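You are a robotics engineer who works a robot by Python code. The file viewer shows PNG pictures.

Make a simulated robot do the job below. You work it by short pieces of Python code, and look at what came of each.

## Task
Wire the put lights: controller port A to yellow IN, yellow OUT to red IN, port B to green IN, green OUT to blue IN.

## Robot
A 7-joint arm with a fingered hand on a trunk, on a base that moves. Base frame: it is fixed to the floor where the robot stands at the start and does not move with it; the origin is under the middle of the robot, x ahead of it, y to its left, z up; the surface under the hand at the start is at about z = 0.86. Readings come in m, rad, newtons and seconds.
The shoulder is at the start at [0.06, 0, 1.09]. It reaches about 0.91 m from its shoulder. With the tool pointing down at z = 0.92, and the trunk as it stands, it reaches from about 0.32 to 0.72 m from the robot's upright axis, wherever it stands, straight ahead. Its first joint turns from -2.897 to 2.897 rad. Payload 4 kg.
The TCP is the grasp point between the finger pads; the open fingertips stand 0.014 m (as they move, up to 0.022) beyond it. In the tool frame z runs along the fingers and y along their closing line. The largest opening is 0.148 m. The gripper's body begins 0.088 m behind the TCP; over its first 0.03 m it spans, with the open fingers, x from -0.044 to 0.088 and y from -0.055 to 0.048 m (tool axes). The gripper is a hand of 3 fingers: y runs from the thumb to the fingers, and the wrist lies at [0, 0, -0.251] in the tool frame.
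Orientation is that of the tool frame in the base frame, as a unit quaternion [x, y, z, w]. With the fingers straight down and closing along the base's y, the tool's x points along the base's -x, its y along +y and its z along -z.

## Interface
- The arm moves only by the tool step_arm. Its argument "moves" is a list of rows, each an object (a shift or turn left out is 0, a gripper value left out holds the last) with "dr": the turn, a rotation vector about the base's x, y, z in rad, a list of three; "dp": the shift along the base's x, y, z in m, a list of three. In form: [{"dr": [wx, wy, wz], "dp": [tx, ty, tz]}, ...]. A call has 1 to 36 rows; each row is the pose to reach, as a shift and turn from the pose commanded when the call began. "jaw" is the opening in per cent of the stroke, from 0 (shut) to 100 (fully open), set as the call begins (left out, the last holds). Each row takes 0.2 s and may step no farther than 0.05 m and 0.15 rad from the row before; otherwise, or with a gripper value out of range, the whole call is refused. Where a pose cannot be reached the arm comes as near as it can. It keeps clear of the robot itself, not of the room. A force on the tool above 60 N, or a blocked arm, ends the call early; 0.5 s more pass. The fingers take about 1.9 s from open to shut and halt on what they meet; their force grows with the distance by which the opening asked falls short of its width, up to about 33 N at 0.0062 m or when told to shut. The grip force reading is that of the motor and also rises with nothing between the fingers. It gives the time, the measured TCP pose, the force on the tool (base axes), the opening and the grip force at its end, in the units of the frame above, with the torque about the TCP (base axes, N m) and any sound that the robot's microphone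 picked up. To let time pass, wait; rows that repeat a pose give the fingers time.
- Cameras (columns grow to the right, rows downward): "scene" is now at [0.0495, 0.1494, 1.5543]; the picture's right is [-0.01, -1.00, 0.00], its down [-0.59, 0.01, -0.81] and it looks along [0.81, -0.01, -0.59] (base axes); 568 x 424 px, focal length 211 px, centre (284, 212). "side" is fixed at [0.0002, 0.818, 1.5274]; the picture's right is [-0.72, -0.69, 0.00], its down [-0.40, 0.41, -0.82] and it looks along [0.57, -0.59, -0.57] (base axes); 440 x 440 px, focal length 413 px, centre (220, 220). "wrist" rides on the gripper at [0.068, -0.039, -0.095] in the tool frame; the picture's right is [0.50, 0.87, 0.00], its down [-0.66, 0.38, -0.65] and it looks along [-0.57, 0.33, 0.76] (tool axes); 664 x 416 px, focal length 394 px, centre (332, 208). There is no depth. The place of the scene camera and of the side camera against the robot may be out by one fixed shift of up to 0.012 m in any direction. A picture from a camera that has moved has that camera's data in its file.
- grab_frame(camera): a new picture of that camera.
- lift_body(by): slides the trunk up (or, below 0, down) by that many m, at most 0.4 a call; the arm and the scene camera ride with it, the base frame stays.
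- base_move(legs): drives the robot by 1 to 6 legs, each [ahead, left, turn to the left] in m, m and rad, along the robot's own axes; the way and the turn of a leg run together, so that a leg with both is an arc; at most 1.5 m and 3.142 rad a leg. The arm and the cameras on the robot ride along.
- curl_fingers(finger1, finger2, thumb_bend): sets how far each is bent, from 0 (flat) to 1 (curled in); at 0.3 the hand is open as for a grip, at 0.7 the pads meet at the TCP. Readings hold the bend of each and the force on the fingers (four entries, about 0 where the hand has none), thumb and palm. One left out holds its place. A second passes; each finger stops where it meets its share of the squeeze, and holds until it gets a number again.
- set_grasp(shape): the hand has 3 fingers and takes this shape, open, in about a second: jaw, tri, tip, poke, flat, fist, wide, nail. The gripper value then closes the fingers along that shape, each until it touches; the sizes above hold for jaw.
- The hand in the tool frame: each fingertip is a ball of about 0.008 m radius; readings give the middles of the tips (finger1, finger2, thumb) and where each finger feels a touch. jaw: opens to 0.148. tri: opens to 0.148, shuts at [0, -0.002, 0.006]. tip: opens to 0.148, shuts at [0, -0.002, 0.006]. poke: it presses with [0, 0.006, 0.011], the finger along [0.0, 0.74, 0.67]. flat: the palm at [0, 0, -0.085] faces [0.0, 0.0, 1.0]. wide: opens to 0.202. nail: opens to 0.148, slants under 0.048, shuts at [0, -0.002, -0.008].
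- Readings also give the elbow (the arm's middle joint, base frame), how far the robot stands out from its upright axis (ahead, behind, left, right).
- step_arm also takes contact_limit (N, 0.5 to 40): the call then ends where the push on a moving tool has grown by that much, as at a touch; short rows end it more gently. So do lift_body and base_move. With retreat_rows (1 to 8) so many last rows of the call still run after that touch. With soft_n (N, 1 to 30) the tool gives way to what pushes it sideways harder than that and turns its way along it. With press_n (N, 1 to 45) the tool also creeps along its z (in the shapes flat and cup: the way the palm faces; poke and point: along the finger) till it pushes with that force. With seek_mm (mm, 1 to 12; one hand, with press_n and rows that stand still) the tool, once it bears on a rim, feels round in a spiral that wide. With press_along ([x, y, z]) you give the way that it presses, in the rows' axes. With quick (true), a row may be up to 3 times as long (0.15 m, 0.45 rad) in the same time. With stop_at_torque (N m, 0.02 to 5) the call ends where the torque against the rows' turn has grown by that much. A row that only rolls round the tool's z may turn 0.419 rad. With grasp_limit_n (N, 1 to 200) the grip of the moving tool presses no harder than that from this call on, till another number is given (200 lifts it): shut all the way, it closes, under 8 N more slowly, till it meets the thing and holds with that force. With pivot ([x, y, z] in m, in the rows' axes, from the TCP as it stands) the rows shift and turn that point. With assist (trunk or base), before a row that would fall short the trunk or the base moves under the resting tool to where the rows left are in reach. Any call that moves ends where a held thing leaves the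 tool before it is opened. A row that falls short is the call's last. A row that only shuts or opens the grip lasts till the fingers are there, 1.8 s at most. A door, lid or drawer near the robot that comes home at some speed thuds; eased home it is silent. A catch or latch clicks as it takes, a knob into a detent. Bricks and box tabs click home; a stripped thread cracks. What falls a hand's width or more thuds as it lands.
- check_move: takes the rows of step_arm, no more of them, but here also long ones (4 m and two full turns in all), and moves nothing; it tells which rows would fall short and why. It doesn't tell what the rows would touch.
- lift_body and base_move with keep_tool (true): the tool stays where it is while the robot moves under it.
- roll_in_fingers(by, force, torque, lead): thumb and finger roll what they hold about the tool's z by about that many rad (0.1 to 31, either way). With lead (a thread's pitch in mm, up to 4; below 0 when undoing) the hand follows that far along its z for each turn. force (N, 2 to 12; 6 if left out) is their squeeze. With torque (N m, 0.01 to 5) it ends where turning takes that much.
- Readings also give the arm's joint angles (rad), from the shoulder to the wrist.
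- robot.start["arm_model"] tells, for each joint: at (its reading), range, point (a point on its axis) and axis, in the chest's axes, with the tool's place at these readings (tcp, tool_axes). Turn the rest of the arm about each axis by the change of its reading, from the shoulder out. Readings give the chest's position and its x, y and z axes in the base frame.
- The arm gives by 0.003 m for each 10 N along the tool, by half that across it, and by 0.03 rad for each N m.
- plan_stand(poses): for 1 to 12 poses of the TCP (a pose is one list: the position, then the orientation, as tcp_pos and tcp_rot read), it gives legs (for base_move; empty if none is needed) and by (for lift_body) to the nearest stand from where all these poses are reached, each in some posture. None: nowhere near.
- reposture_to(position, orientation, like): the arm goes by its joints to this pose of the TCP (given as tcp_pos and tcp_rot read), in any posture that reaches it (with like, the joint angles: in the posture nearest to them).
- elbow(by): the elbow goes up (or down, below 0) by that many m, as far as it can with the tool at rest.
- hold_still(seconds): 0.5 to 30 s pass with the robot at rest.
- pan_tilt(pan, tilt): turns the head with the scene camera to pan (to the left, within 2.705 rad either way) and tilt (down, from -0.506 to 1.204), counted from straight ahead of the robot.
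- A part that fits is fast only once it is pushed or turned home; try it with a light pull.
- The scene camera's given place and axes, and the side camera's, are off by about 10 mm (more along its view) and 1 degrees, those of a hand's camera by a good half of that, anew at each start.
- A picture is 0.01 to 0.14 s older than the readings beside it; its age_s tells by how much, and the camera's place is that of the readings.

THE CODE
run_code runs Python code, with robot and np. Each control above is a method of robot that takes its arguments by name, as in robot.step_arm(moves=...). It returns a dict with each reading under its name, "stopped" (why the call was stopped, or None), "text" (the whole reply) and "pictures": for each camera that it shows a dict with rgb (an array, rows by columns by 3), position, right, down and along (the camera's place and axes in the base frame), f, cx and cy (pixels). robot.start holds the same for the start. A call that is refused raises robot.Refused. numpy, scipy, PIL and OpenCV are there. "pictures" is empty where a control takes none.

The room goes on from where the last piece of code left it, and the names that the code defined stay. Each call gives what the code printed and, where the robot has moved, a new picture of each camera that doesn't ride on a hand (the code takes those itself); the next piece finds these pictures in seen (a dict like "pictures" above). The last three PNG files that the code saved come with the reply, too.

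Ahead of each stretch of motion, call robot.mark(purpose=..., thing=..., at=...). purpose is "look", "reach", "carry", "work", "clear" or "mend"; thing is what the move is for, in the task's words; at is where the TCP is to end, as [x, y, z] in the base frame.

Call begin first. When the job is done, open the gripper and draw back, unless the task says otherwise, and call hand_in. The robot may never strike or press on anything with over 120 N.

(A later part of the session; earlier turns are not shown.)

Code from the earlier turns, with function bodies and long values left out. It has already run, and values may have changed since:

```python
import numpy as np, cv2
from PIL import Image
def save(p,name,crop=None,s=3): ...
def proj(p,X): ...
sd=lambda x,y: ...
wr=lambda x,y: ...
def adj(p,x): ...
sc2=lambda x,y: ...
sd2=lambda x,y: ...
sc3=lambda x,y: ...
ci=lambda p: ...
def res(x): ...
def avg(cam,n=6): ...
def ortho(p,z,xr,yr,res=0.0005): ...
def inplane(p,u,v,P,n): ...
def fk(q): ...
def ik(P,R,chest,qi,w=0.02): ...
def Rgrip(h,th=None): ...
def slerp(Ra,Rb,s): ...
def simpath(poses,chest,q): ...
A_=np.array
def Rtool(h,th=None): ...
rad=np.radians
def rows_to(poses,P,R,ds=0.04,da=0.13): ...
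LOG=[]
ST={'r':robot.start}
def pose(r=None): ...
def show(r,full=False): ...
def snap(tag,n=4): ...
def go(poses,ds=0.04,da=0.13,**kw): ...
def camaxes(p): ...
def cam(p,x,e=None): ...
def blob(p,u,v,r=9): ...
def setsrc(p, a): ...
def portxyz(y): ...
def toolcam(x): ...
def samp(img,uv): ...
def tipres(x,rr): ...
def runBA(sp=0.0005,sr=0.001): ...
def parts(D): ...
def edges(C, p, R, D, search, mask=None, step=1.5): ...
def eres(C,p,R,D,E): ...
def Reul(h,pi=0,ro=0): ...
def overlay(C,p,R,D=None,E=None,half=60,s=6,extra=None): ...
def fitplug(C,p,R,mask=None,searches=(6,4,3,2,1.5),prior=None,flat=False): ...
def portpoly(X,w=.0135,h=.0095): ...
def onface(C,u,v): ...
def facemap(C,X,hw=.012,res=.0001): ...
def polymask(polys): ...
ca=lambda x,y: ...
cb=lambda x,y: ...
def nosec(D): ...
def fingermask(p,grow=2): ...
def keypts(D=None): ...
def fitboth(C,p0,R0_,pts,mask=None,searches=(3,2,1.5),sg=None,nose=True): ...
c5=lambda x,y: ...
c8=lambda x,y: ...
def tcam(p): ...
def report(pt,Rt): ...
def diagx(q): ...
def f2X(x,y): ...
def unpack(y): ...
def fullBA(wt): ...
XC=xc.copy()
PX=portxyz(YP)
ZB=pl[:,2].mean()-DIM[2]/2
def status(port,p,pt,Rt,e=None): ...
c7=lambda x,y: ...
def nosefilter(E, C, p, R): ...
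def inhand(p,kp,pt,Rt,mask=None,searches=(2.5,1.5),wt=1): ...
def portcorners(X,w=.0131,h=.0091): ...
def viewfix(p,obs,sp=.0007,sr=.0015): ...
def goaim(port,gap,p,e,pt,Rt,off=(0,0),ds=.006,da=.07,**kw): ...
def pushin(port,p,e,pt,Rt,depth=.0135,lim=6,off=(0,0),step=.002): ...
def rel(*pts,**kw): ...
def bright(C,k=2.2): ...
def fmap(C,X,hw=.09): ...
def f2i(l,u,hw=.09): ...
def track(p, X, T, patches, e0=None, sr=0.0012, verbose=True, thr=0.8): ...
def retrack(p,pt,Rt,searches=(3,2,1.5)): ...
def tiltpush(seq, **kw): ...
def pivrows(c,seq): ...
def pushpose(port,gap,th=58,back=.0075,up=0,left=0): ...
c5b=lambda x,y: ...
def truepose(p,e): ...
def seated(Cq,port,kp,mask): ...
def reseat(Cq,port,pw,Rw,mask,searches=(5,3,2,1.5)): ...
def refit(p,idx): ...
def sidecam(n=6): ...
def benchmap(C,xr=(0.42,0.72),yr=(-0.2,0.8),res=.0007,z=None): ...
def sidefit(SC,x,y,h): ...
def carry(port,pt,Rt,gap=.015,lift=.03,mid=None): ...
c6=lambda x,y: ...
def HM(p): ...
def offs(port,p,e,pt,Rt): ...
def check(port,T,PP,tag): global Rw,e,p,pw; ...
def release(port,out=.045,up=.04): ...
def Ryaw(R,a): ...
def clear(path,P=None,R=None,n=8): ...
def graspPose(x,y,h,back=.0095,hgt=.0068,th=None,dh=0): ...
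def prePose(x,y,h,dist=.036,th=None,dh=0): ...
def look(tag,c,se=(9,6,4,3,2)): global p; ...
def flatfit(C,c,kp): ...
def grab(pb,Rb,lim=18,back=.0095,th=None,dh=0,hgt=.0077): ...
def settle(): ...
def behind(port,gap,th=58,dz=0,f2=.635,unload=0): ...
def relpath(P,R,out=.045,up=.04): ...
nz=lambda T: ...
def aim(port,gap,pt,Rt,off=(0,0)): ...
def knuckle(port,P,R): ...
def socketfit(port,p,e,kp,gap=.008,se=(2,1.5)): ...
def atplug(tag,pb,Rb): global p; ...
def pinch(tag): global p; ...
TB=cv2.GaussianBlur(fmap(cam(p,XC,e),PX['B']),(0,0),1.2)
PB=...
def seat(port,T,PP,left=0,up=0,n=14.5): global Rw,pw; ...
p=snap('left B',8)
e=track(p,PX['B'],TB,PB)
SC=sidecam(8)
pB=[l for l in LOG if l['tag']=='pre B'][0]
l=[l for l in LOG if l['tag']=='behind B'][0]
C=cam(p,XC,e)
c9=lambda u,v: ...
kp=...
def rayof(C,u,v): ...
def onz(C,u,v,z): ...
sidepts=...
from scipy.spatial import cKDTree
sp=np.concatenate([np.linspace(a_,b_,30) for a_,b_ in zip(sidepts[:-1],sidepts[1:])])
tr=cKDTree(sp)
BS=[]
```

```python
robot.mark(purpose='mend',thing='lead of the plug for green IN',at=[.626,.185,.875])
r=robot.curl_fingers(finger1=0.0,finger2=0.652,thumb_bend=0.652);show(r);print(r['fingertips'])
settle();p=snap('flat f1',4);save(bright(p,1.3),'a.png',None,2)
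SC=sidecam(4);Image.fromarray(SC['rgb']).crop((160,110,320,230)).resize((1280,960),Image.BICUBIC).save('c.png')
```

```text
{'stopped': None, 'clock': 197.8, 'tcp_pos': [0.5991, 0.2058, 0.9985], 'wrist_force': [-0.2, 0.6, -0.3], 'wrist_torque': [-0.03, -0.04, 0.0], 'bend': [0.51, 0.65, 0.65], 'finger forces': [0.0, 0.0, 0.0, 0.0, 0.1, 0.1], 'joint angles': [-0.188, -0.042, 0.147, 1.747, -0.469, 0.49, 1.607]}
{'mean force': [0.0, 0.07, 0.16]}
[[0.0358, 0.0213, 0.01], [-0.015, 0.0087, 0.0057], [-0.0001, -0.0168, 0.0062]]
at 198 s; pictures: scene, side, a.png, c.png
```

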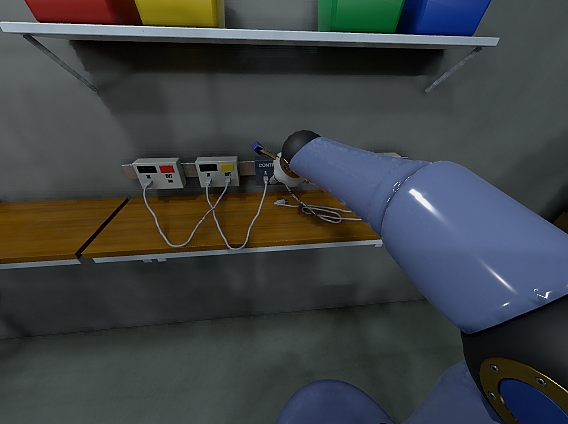

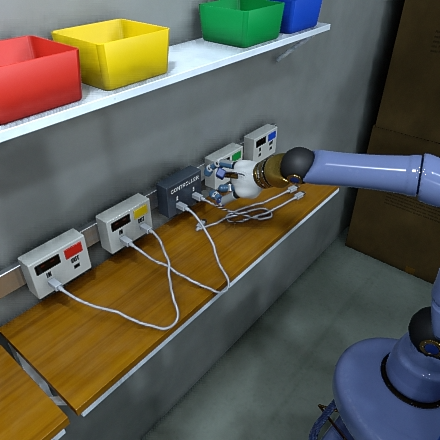

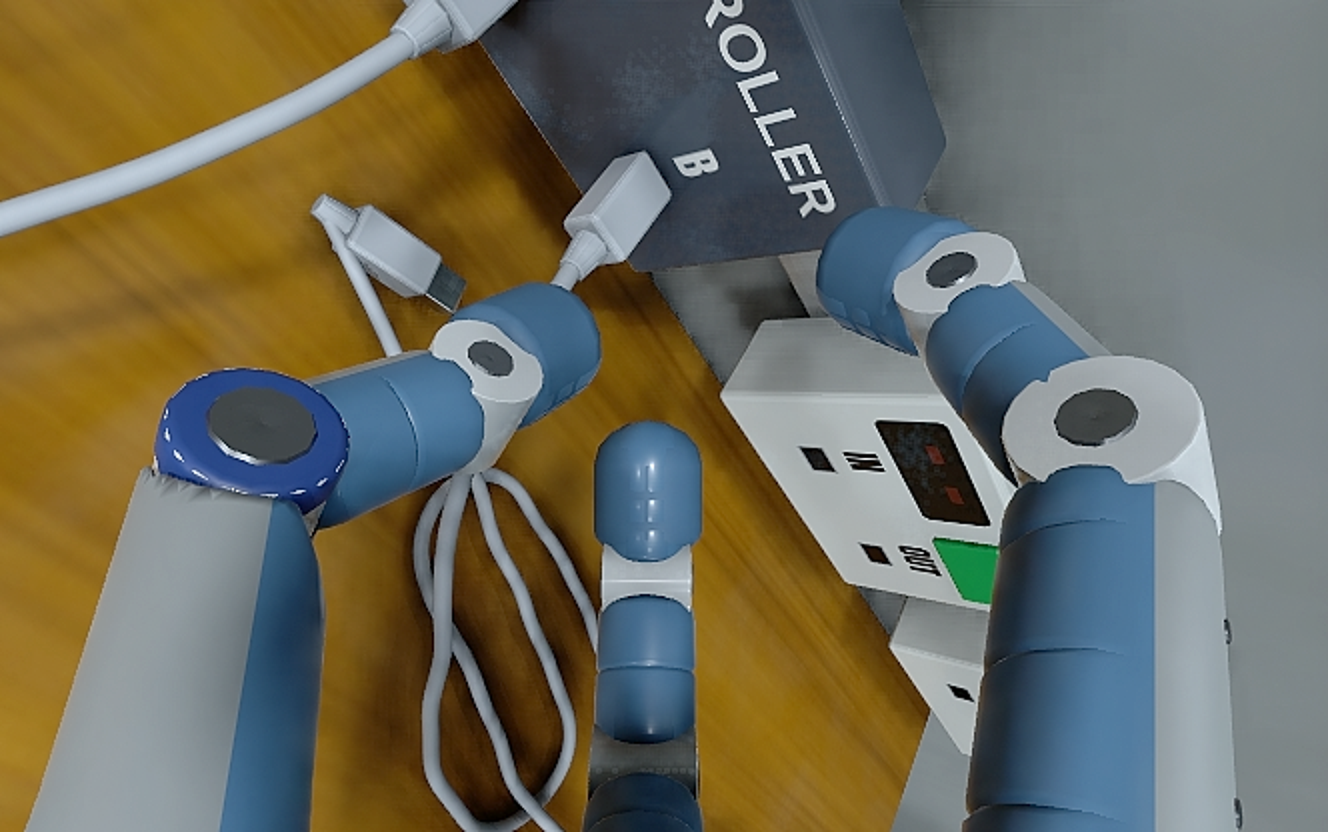

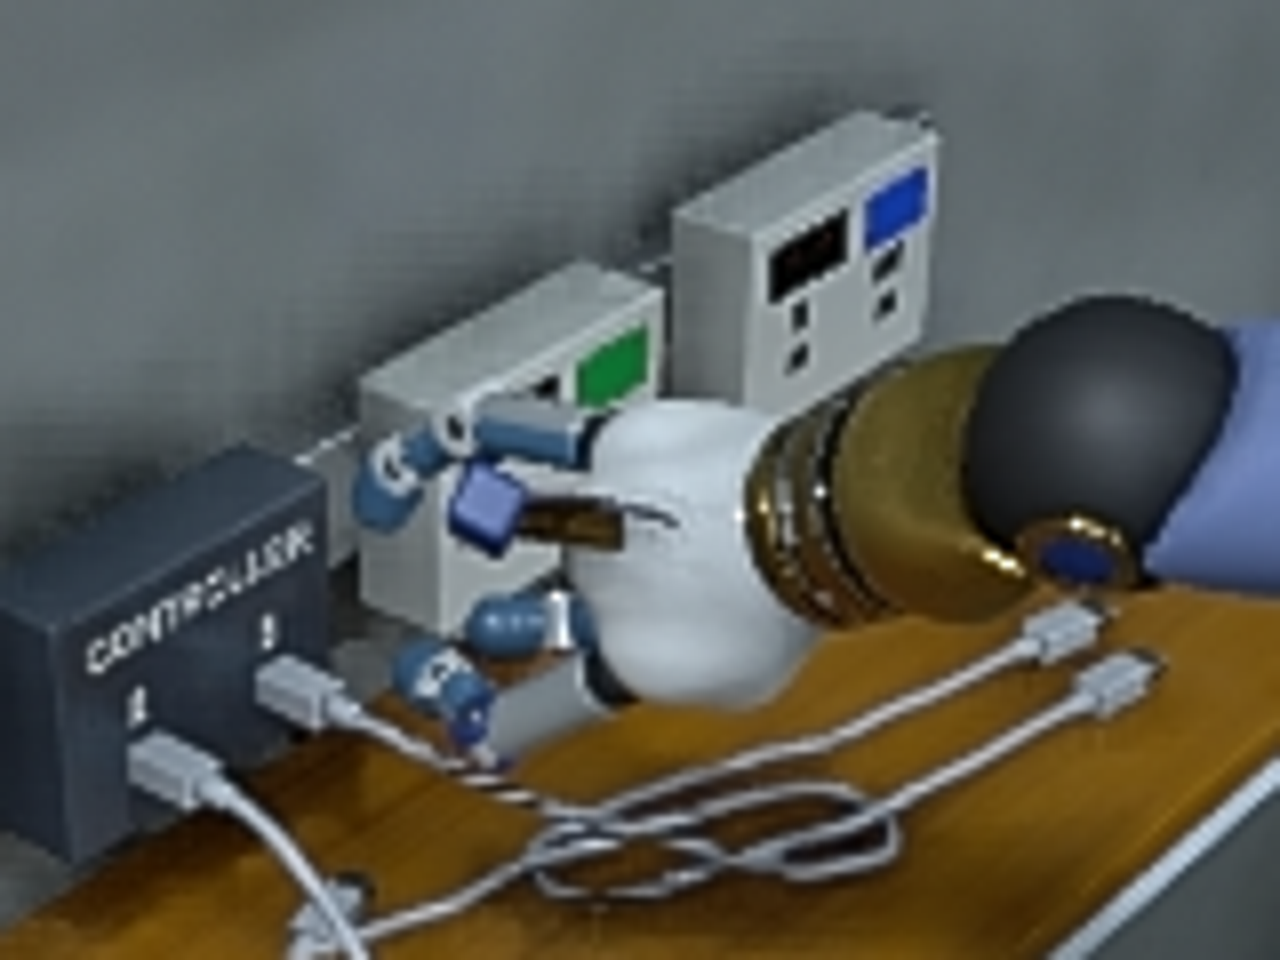

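```python
P,R=pose()
Ph_,Rh_=A_([.612,.115,.945]),Rtool(rad(84),rad(45))
path=[(A_([.59,.165,.998]),slerp(R,Rh_,.4)),(A_([.60,.125,.975]),slerp(R,Rh_,.8)),(Ph_,Rh_)]
rows=rows_to(path,P,R,.035,.13);print(len(rows),robot.check_move(moves=rows)['text'][:300]);clear(path,P,R)
r=go(path,ds=.035,da=.13);print(r['fingertips'])
settle();p=snap('hover cord',6);save(bright(p,1.3),'a.png',None,2)
SC=sidecam(4);Image.fromarray(SC['rgb']).crop((160,120,320,240)).resize((1280,960),Image.BICUBIC).save('c.png')
```

```text
13 every row is in reach
fingertips at the last pose, as now bent (base frame): [[0.615, 0.152, 0.967], [0.627, 0.112, 0.934], [0.597, 0.115, 0.934]]
clearance mm {'cam': 139, 'body': 42, 'flange': 75, 'wrist': 99, 'k_th': 112, 'k_f1': 59, 'k_f2': 27, 'k2_f1': 61, 'k2_th': 87, 'k2_f2': 38}
{'stopped': None, 'clock': 201.0, 'tcp_pos': [0.6106, 0.114, 0.9448], 'wrist_force': [0.3, -0.2, 0.7], 'wrist_torque': [-0.01, 0.0, 0.01], 'bend': [0.1, 0.65, 0.65], 'finger forces': [0.0, 0.0, 0.1, 0.1, 0.0, 0.1], 'joint angles': [0.164, 0.656, -0.195, 0.803, 0.918, 1.803, -0.572]}
{"joints allow a turn about the tool's z of": [3.665, -2.443]}
[[0.0908, 0.0535, -0.0089], [-0.015, 0.0087, 0.0057], [-0.0001, -0.0168, 0.0062]]
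at 201 s; pictures: scene, side, a.png, c.png
```

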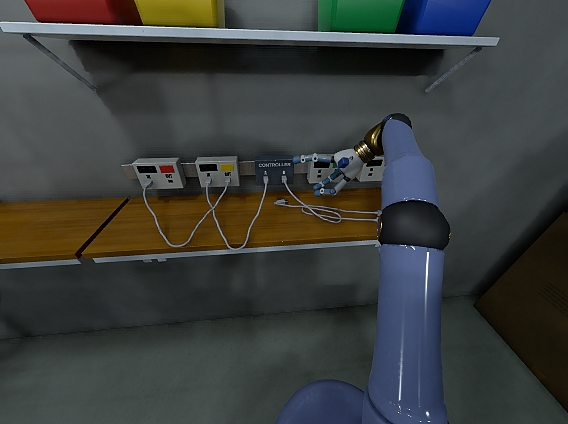

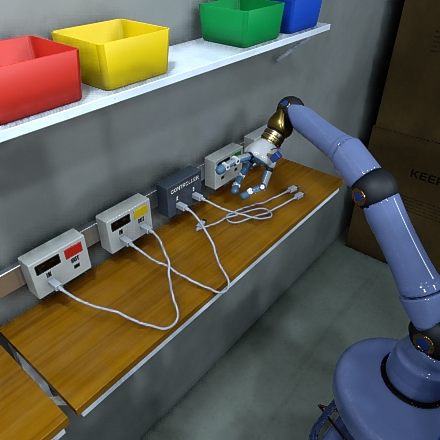

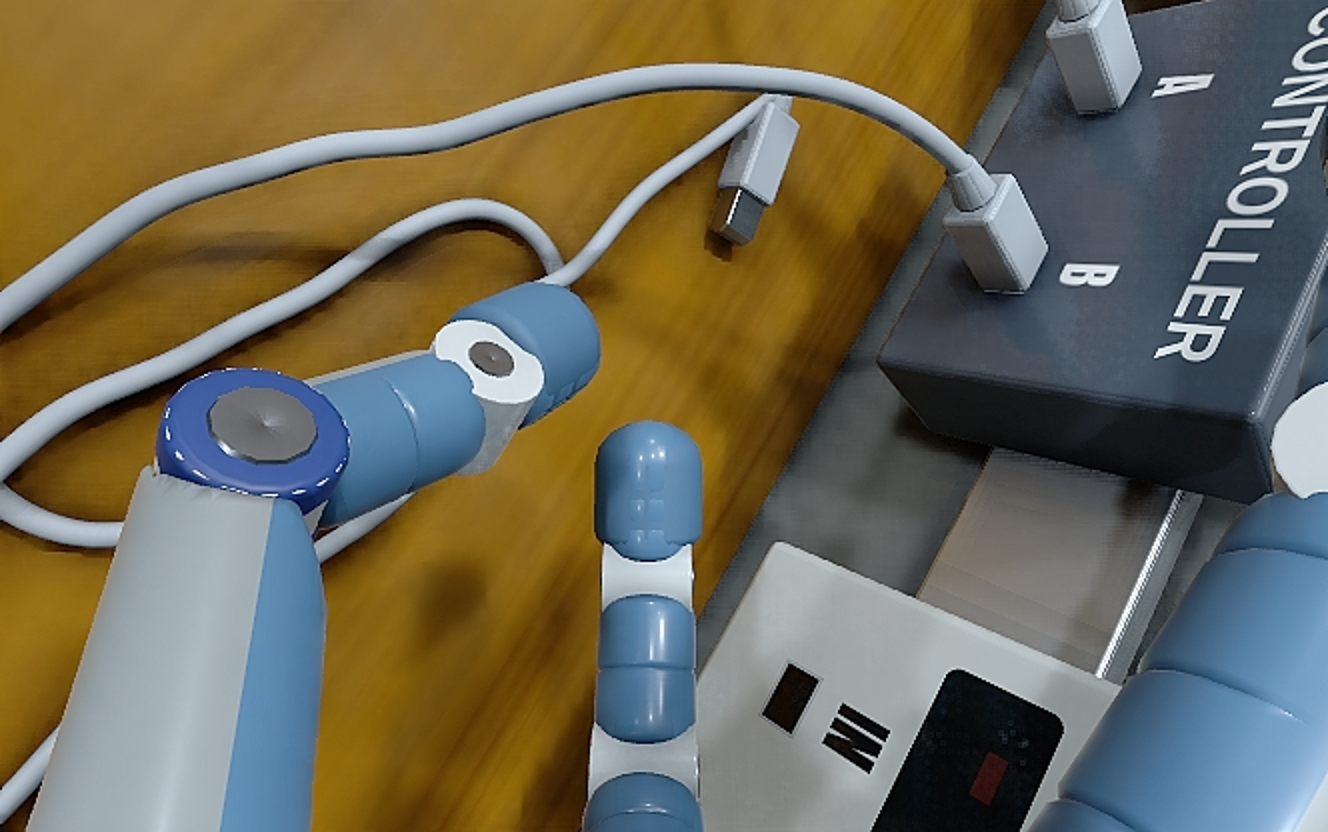

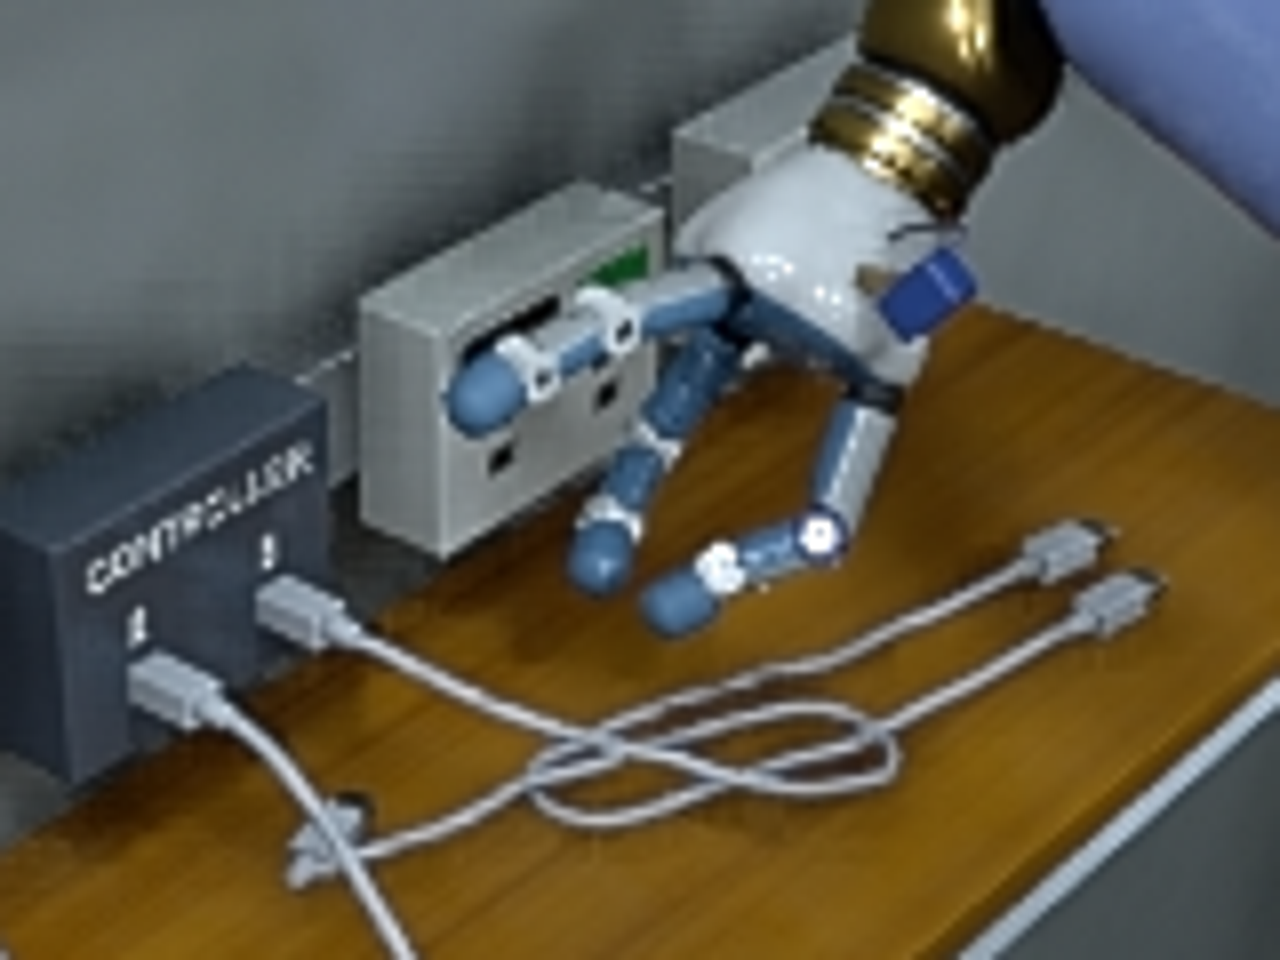

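```python
C=cam(p,XC)
def view(tag,T,PP,port):
    l=[l for l in LOG if l['tag']==tag][-1];return cam(l,XC,track(l,PX[port],T,PP,verbose=False))
def dense(pts,n=40): pts=A_(pts,float);return np.concatenate([np.linspace(a_,b_,n) for a_,b_ in zip(pts[:-1],pts[1:])])
V1=view('behind B',TB,PB,'B');t1=cKDTree(dense([(290,312),(300,330),(325,365),(400,505),(430,545),(465,585)])/2)
V2=view('left B',TB,PB,'B');t2=cKDTree(dense([(335,240),(360,282),(380,320),(392,350),(478,475)])/2)
t3=cKDTree(dense([(330,858),(370,850),(440,828),(490,797),(530,778),(600,755)])/8+[160,120])
CS=[]
for u,v in[(730,133),(690,158),(650,187),(620,215),(597,245),(575,270)]:
    zs=np.linspace(ZB-.004,ZB+.02,120);Xs=A_([onz(C,u/2,v/2,z) for z in zs]);out=[]
    for V,t in((V1,t1),(V2,t2),(SC,t3)):
        d_,_=t.query(proj(V,Xs));out.append(round((zs[d_.argmin()]-ZB)*1e3,1))
    CS.append(onz(C,u/2,v/2,ZB+.003));print(np.round(CS[-1],4),out)
# width of cord
g=p['rgb'].astype(float)[...,2];print([int(g[int(187/2)+k,int(650/2)+k]) for k in range(-7,8)],np.linalg.norm(CS[2]-C['position']))
```

```text
[0.6347 0.2188 0.8652] [np.float64(-2.2), np.float64(-4.0), np.float64(4.5)]
[0.6292 0.2023 0.8652] [np.float64(-4.0), np.float64(1.0), np.float64(4.3)]
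[0.6249 0.1861 0.8652] [np.float64(6.5), np.float64(19.8), np.float64(6.3)]
[0.6229 0.1733 0.8652] [np.float64(-0.2), np.float64(19.4), np.float64(10.3)]
[0.623  0.1621 0.8652] [np.float64(5.1), np.float64(17.4), np.float64(8.3)]
[0.6224 0.1524 0.8652] [np.float64(-0.6), np.float64(8.1), np.float64(7.3)]
[6, 7, 12, 16, 128, 155, 161, 155, 140, 111, 21, 6, 4, 6, 2] 0.23219538106903864
at 201 s; pictures: none, as the robot has not moved
```

```python
P,R=pose();Rc=Rtool(rad(83),rad(45));tips=A_(ST['r']['fingertips']);mt=(tips[1]+tips[2])/2
Pc=A_([.6242,.182,ZB+.0072])-Rc@mt;print(Pc)
robot.mark(purpose='mend',thing='lead of the plug for green IN',at=Pc.tolist())
clear([(Pc,Rc)])
r=go([(Pc+A_([-.002,-.04,.03]),Rc),(Pc+A_([-.001,-.012,.012]),Rc)],ds=.02)
r=go([(Pc+A_([0,-.002,.004]),Rc),(Pc,Rc)],ds=.005,contact_limit=3,grasp_limit_n=30);print(r['fingertips'],r.get('touch'))
P,R=pose();print([np.round(P+R@A_(t)-[0,0,ZB],4) for t in r['fingertips']])
settle();p=snap('at cord',6);save(bright(p,1.3),'a.png',None,2);save(bright(p,1.5),'b.png',(255,70,415,265),6)
SC=sidecam(4);Image.fromarray(SC['rgb']).crop((160,130,320,250)).resize((1280,960),Image.BICUBIC).save('c.png')
```

```text
[0.6242 0.1839 0.8796]
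clearance mm {'cam': 118, 'body': 24, 'flange': 46, 'wrist': 60, 'k_th': 102, 'k_f1': 41, 'k_f2': 25, 'k2_f1': 42, 'k2_th': 87, 'k2_f2': 44}
{'stopped': None, 'clock': 202.5, 'tcp_pos': [0.6232, 0.1709, 0.8909], 'wrist_force': [0.6, -0.1, -0.2], 'wrist_torque': [-0.02, -0.01, 0.0], 'bend': [0.04, 0.65, 0.65], 'finger forces': [0.0, 0.1, 0.0, 0.0, 0.1, 0.0], 'joint angles': [0.045, 0.611, -0.182, 1.042, 0.888, 1.573, -0.634]}
{"joints allow a turn about the tool's z of": [3.665, -2.443]}
{'stopped': None, 'clock': 203.8, 'tcp_pos': [0.6247, 0.1855, 0.8814], 'wrist_force': [-0.5, 0.7, -0.1], 'wrist_torque': [0.0, -0.03, 0.0], 'bend': [0.04, 0.65, 0.65], 'finger forces': [0.0, 0.0, 0.1, 0.1, 0.0, 0.1], 'joint angles': [0.017, 0.609, -0.176, 1.073, 0.88, 1.531, -0.635]}
{"joints allow a turn about the tool's z of": [3.665, -2.443]}
[[0.0968, 0.0548, -0.0131], [-0.015, 0.0087, 0.0057], [-0.0001, -0.0168, 0.0062]] None
[array([0.6318, 0.2552, 0.1066]), array([0.6394, 0.1816, 0.0092]), array([0.6101, 0.1856, 0.0088])]
at 204 s; pictures: scene, side, a.png, b.png, c.png
```

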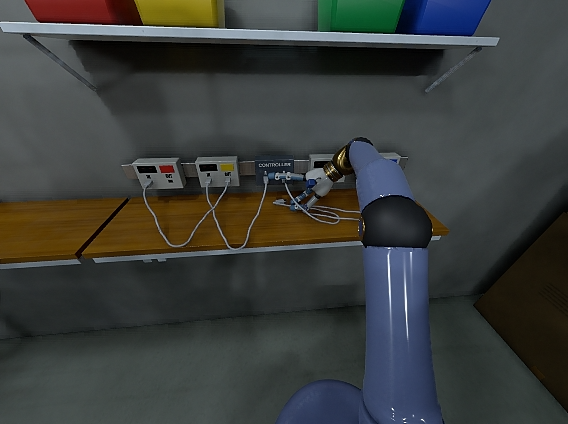

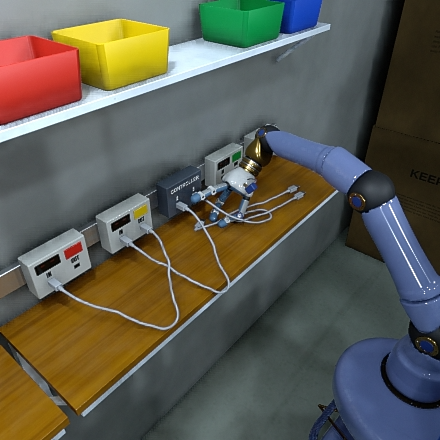

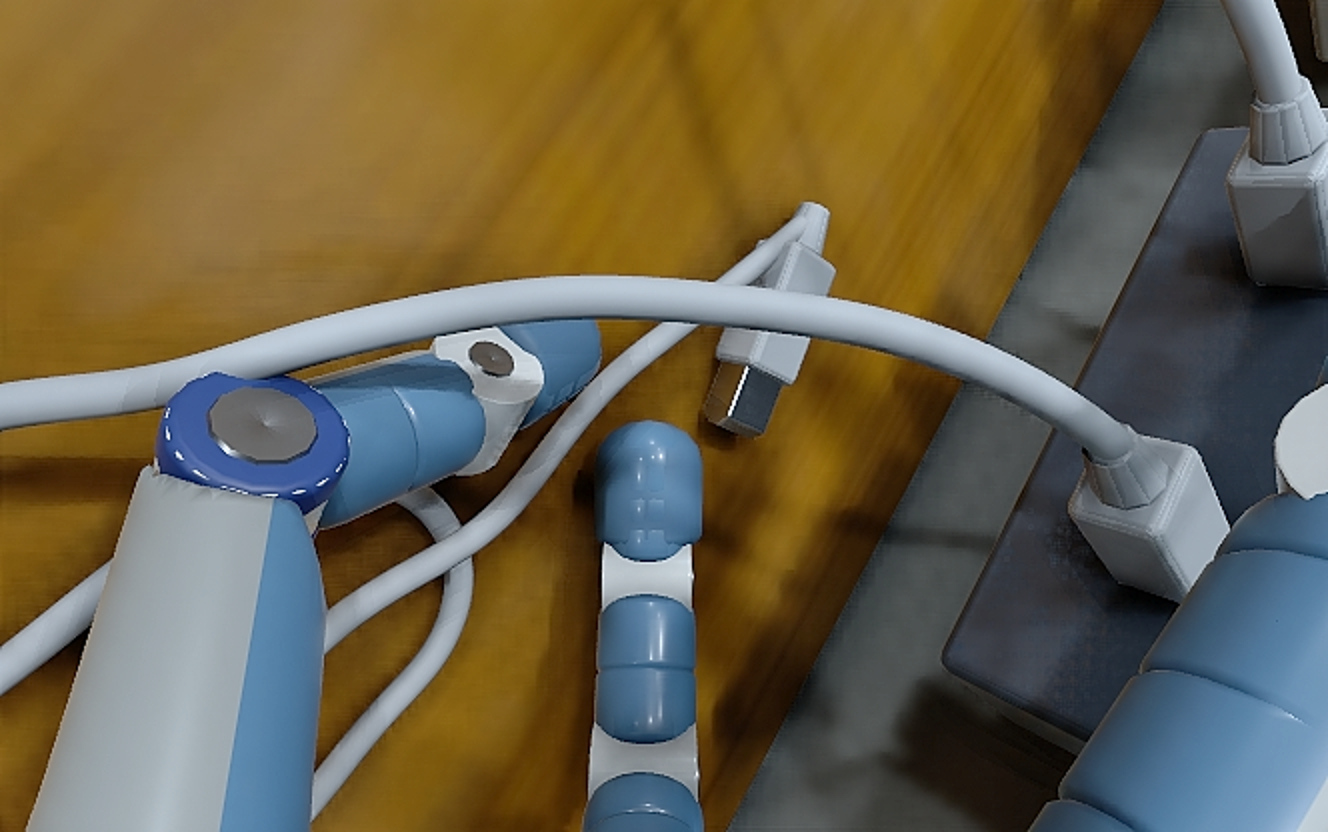

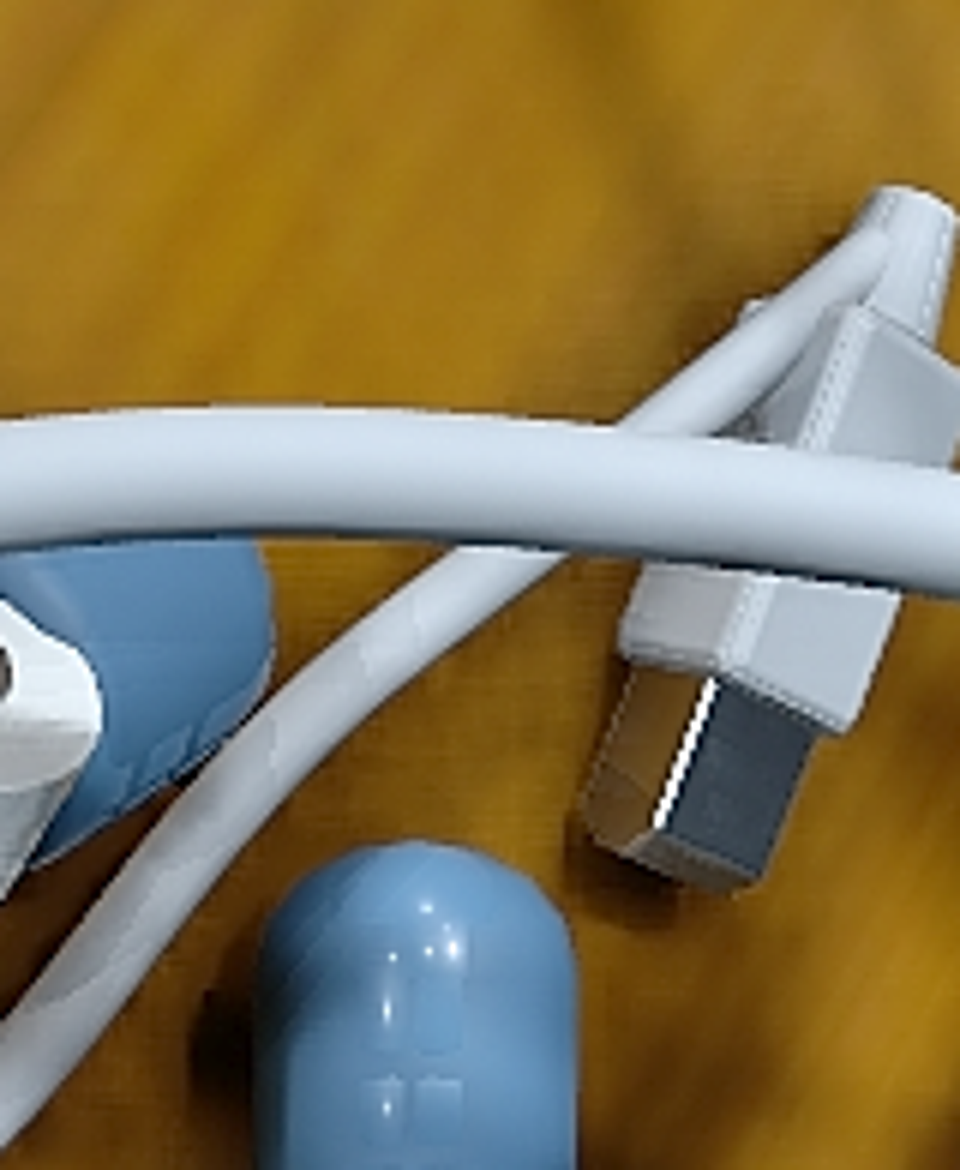

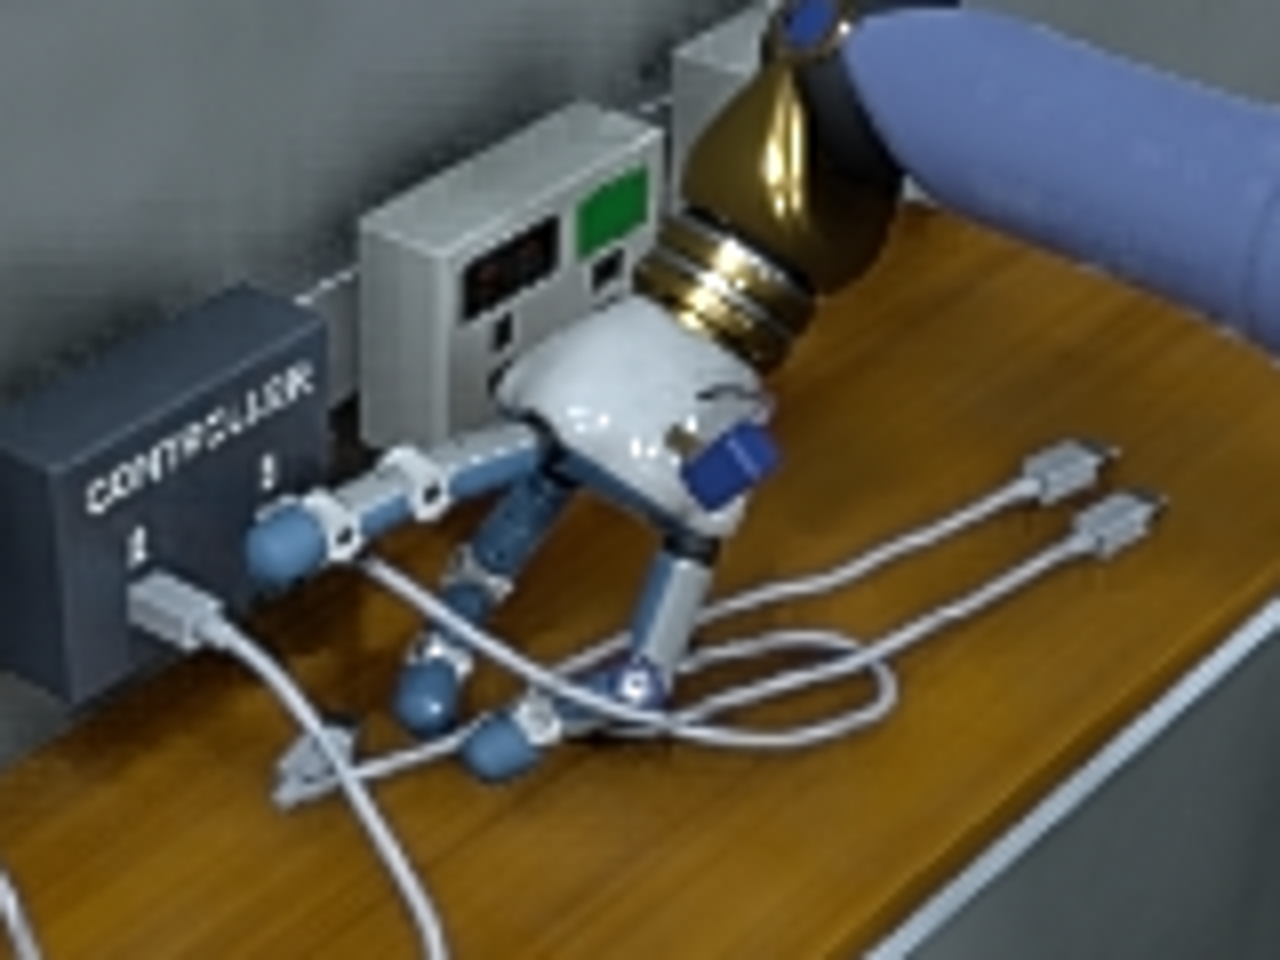

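```python
r=rel((0,0,-1.5),(0,0,-3),contact_limit=3);print(r['fingertips'],r.get('touch'))
r=robot.curl_fingers(finger2=0.725,thumb_bend=0.69);show(r);print(r['fingertips'],r.get('touch'))
P,R=pose();print([np.round(P+R@A_(t)-[0,0,ZB],4) for t in r['fingertips']])
settle();p=snap('shut cord',6);save(bright(p,1.5),'b.png',(255,70,415,265),6)
```

```text
{'stopped': "stopped in row 2: the force on the tool changed by as much as was asked; the commanded pose now lies on the row's line, as far along as the tool got", 'clock': 204.9, 'tcp_pos': [0.6242, 0.1847, 0.8801], 'wrist_force': [0.8, -1.0, 3.8], 'wrist_torque': [0.0, 0.05, 0.03], 'bend': [0.04, 0.65, 0.66], 'finger forces': [0.0, 0.1, 0.1, 0.1, 4.0, 0.0], 'joint angles': [0.017, 0.609, -0.176, 1.077, 0.878, 1.529, -0.637]}
{'touch': [None, None, [-0.0044, -0.018, 0.0161]], "joints allow a turn about the tool's z of": [3.665, -2.443], 'stopped in row 2': "the force on the tool changed by as much as was asked; the commanded pose now lies on the row's line, as far along as the tool got"}
[[0.0968, 0.0548, -0.0131], [-0.015, 0.0087, 0.0057], [0.0009, -0.0172, 0.0077]] [None, None, [-0.0044, -0.018, 0.0161]]
{'stopped': None, 'clock': 206.0, 'tcp_pos': [0.6229, 0.1848, 0.8789], 'wrist_force': [0.1, 0.6, 0.1], 'wrist_torque': [-0.03, -0.06, -0.01], 'bend': [0.04, 0.71, 0.69], 'finger forces': [0.0, 0.0, 0.0, 0.1, 0.0, 0.1], 'joint angles': [0.017, 0.607, -0.176, 1.082, 0.88, 1.525, -0.639]}
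{'mean force': [0.26, -0.14, 0.75]}
[[0.0968, 0.0548, -0.0131], [-0.0053, 0.0024, 0.0043], [0.0002, -0.0105, 0.0067]] None
[array([0.6301, 0.2543, 0.1042]), array([0.6277, 0.1848, 0.0113]), array([0.6139, 0.187 , 0.0084])]
at 206 s; pictures: scene, side, b.png
```

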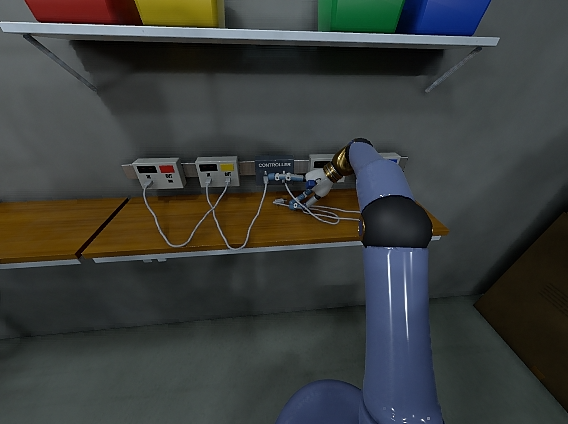

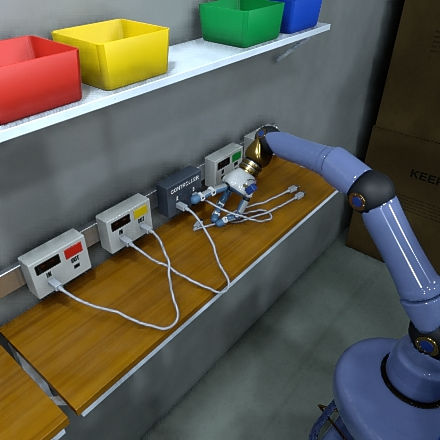

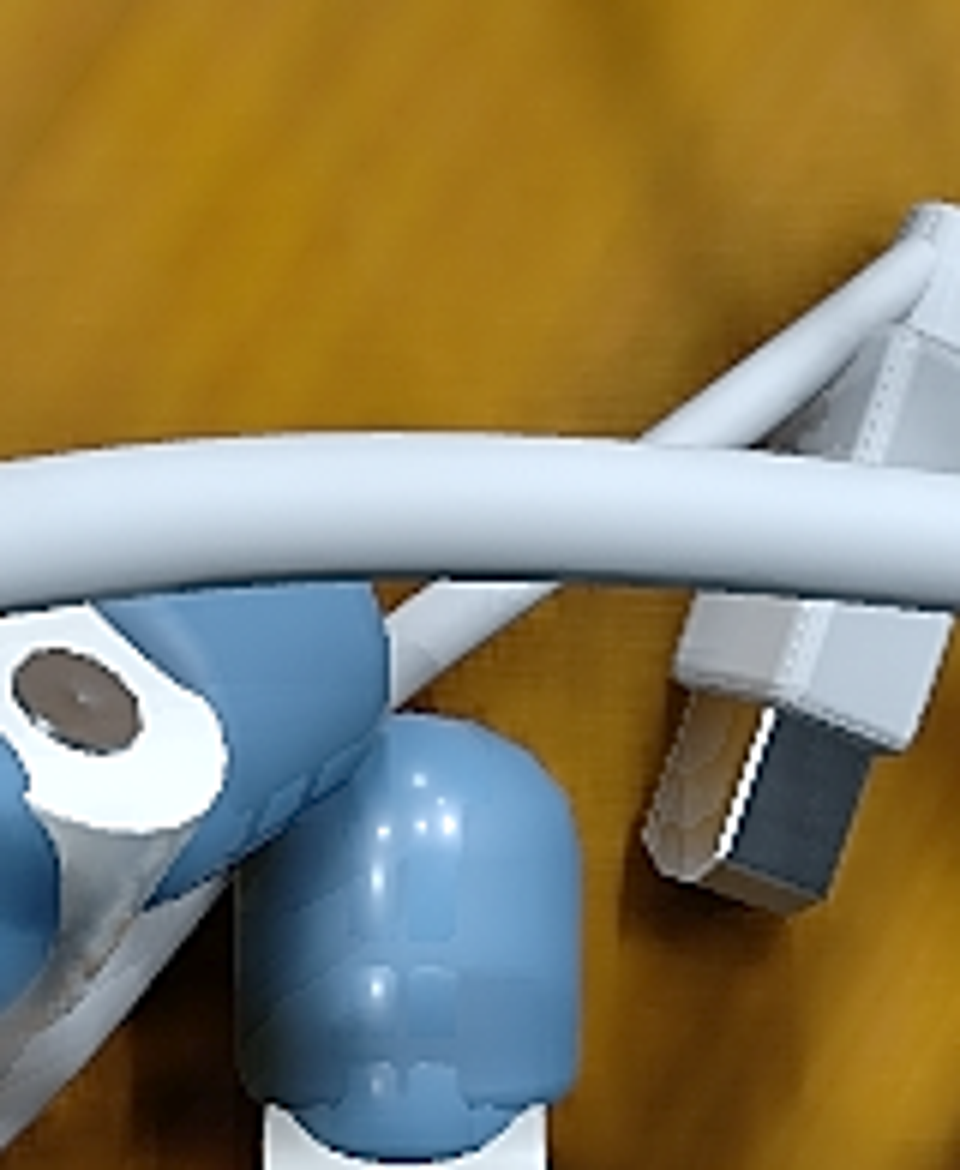

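```python
r=robot.curl_fingers(finger2=0.665);show(r);print(r['fingertips'],r.get('touch'))
r=rel((0,0,-1.3),(0,0,-2.6));print(r['fingertips'],r.get('touch'))
P,R=pose();print([np.round(P+R@A_(t)-[0,0,ZB],4) for t in r['fingertips']])
settle();p=snap('at cord2',6);save(bright(p,1.5),'a.png',(255,70,415,265),6)
r=robot.curl_fingers(finger2=0.70);show(r);print(r['fingertips'],r.get('touch'))
P,R=pose();print([np.round(P+R@A_(t)-[0,0,ZB],4) for t in r['fingertips']])
settle();p=snap('shut cord2',6);save(bright(p,1.5),'b.png',(255,70,415,265),6)
```

```text
{'stopped': None, 'clock': 206.9, 'tcp_pos': [0.623, 0.1847, 0.879], 'wrist_force': [1.1, -0.7, -0.1], 'wrist_torque': [-0.02, -0.02, 0.0], 'bend': [0.04, 0.66, 0.69], 'finger forces': [0.0, 0.1, 0.0, 0.0, 0.1, 0.0], 'joint angles': [0.017, 0.607, -0.176, 1.082, 0.878, 1.525, -0.639]}
{'mean force': [0.3, 0.19, 0.04]}
[[0.0968, 0.0548, -0.0131], [-0.0126, 0.008, 0.0058], [0.0002, -0.0105, 0.0067]] None
{'stopped': None, 'clock': 207.6, 'tcp_pos': [0.6235, 0.1855, 0.8773], 'wrist_force': [-0.5, -1.1, 2.5], 'wrist_torque': [0.02, -0.01, -0.02], 'bend': [0.04, 0.66, 0.69], 'finger forces': [0.1, 1.6, 0.0, 0.0, 1.1, 0.0], 'joint angles': [0.017, 0.607, -0.175, 1.087, 0.88, 1.522, -0.644]}
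{'touch': [None, [-0.0133, 0.0037, 0.0151], [-0.005, -0.0107, 0.0146]], "joints allow a turn about the tool's z of": [3.665, -2.443]}
[[0.0968, 0.0548, -0.0131], [-0.0117, 0.0083, 0.0057], [0.0, -0.0093, 0.0057]] [None, [-0.0133, 0.0037, 0.0151], [-0.005, -0.0107, 0.0146]]
[array([0.6308, 0.2549, 0.1027]), array([0.6364, 0.1837, 0.0069]), array([0.6156, 0.1872, 0.0078])]
{'stopped': None, 'clock': 208.8, 'tcp_pos': [0.6233, 0.1855, 0.877], 'wrist_force': [-0.5, 0.2, 2.4], 'wrist_torque': [0.05, 0.01, -0.01], 'bend': [0.04, 0.69, 0.7], 'finger forces': [0.0, 0.0, 0.0, 0.0, 2.0, 0.0], 'joint angles': [0.017, 0.607, -0.175, 1.089, 0.88, 1.522, -0.644]}
{'mean force': [0.42, -0.23, 3.64], 'touch': [None, None, [-0.0049, -0.0104, 0.0144]]}
[[0.0968, 0.0548, -0.0131], [-0.0081, 0.0059, 0.0068], [0.0001, -0.0082, 0.0063]] [None, None, [-0.0049, -0.0104, 0.0144]]
[array([0.6306, 0.255 , 0.1024]), array([0.6326, 0.1863, 0.0071]), array([0.6164, 0.1879, 0.0075])]
at 209 s; pictures: scene, side, a.png, b.png
```

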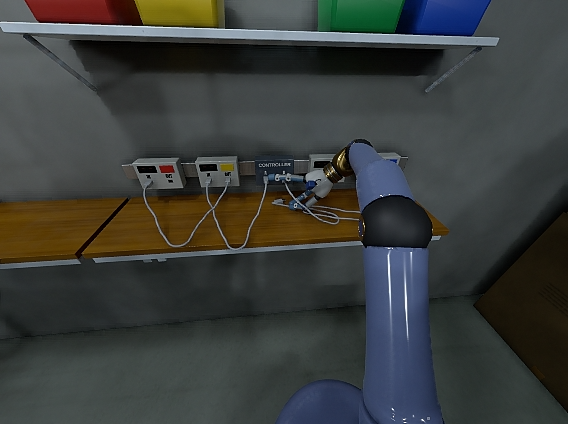

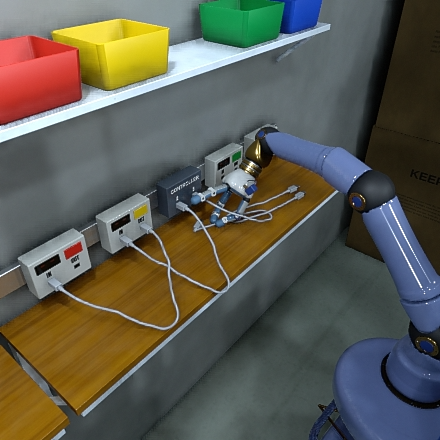

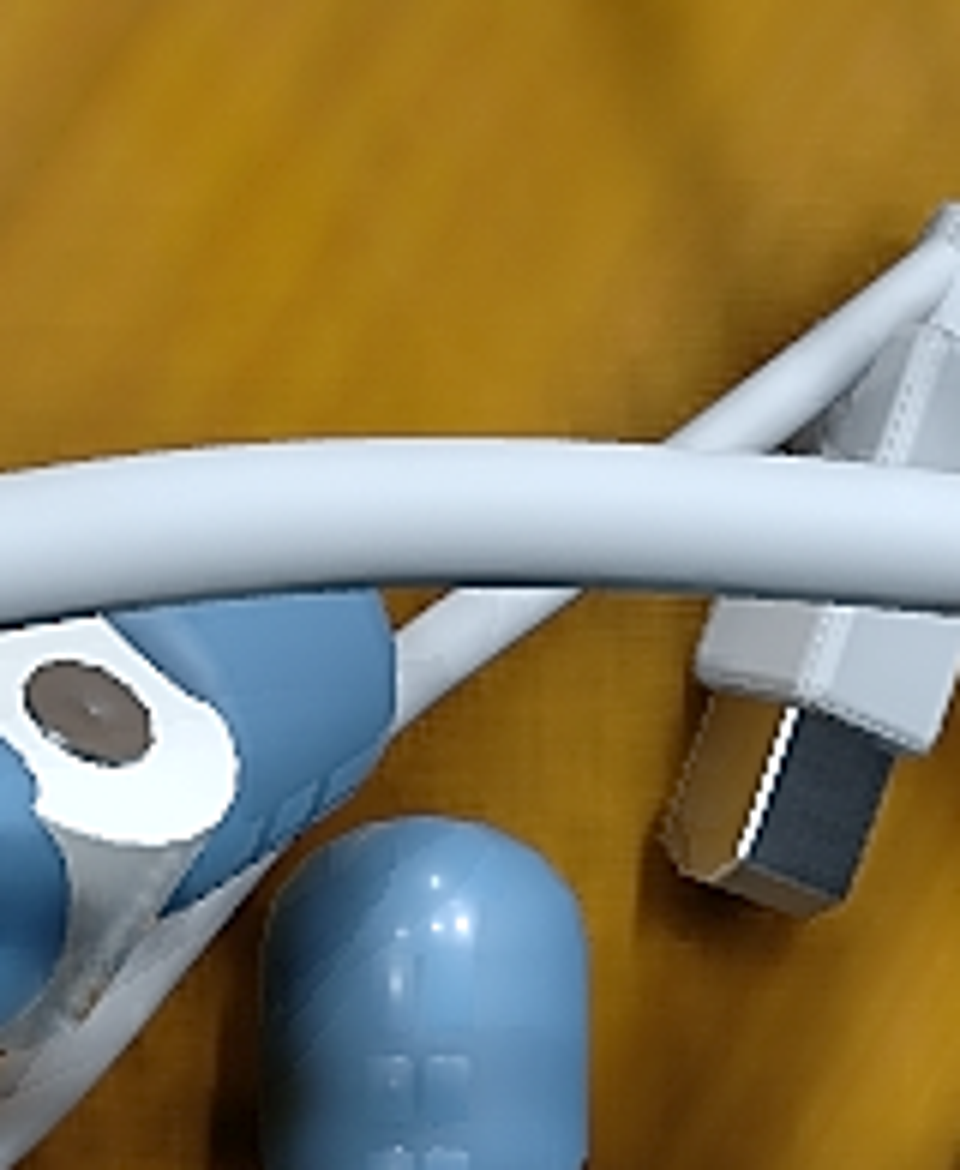

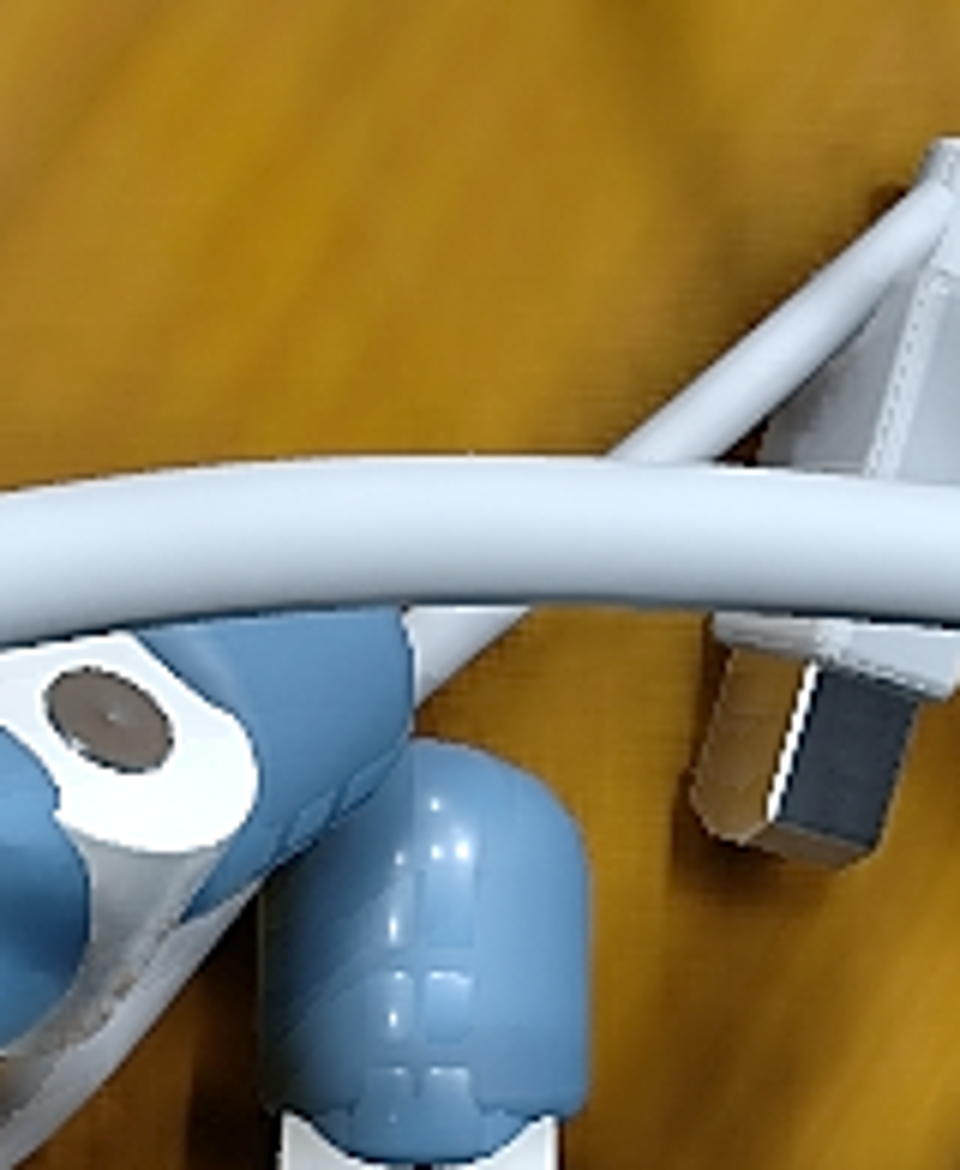

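```python
P,R=pose()
robot.mark(purpose='mend',thing='lead of the plug for green IN',at=(P+A_([.006,-.022,0])).tolist())
r=go([(P+A_([.006,-.022,0]),R)],ds=.006);print(r['fingertips'],r.get('touch'))
settle();p=snap('drag1',6);save(bright(p,1.3),'a.png',None,2)
```

```text
{'stopped': None, 'clock': 210.1, 'tcp_pos': [0.6317, 0.1624, 0.8781], 'wrist_force': [-0.7, 1.8, 3.7], 'wrist_torque': [0.09, 0.01, -0.02], 'bend': [0.04, 0.69, 0.7], 'finger forces': [0.0, 0.0, 0.0, 0.0, 3.5, 0.1], 'joint angles': [0.063, 0.644, -0.175, 1.026, 0.881, 1.567, -0.653]}
{'touch': [None, None, [-0.0048, -0.0101, 0.0159]], "joints allow a turn about the tool's z of": [3.665, -2.443]}
[[0.0968, 0.0548, -0.0131], [-0.0072, 0.0047, 0.008], [0.0, -0.0087, 0.0067]] [None, None, [-0.0048, -0.0101, 0.0159]]
at 210 s; pictures: scene, side, a.png
```

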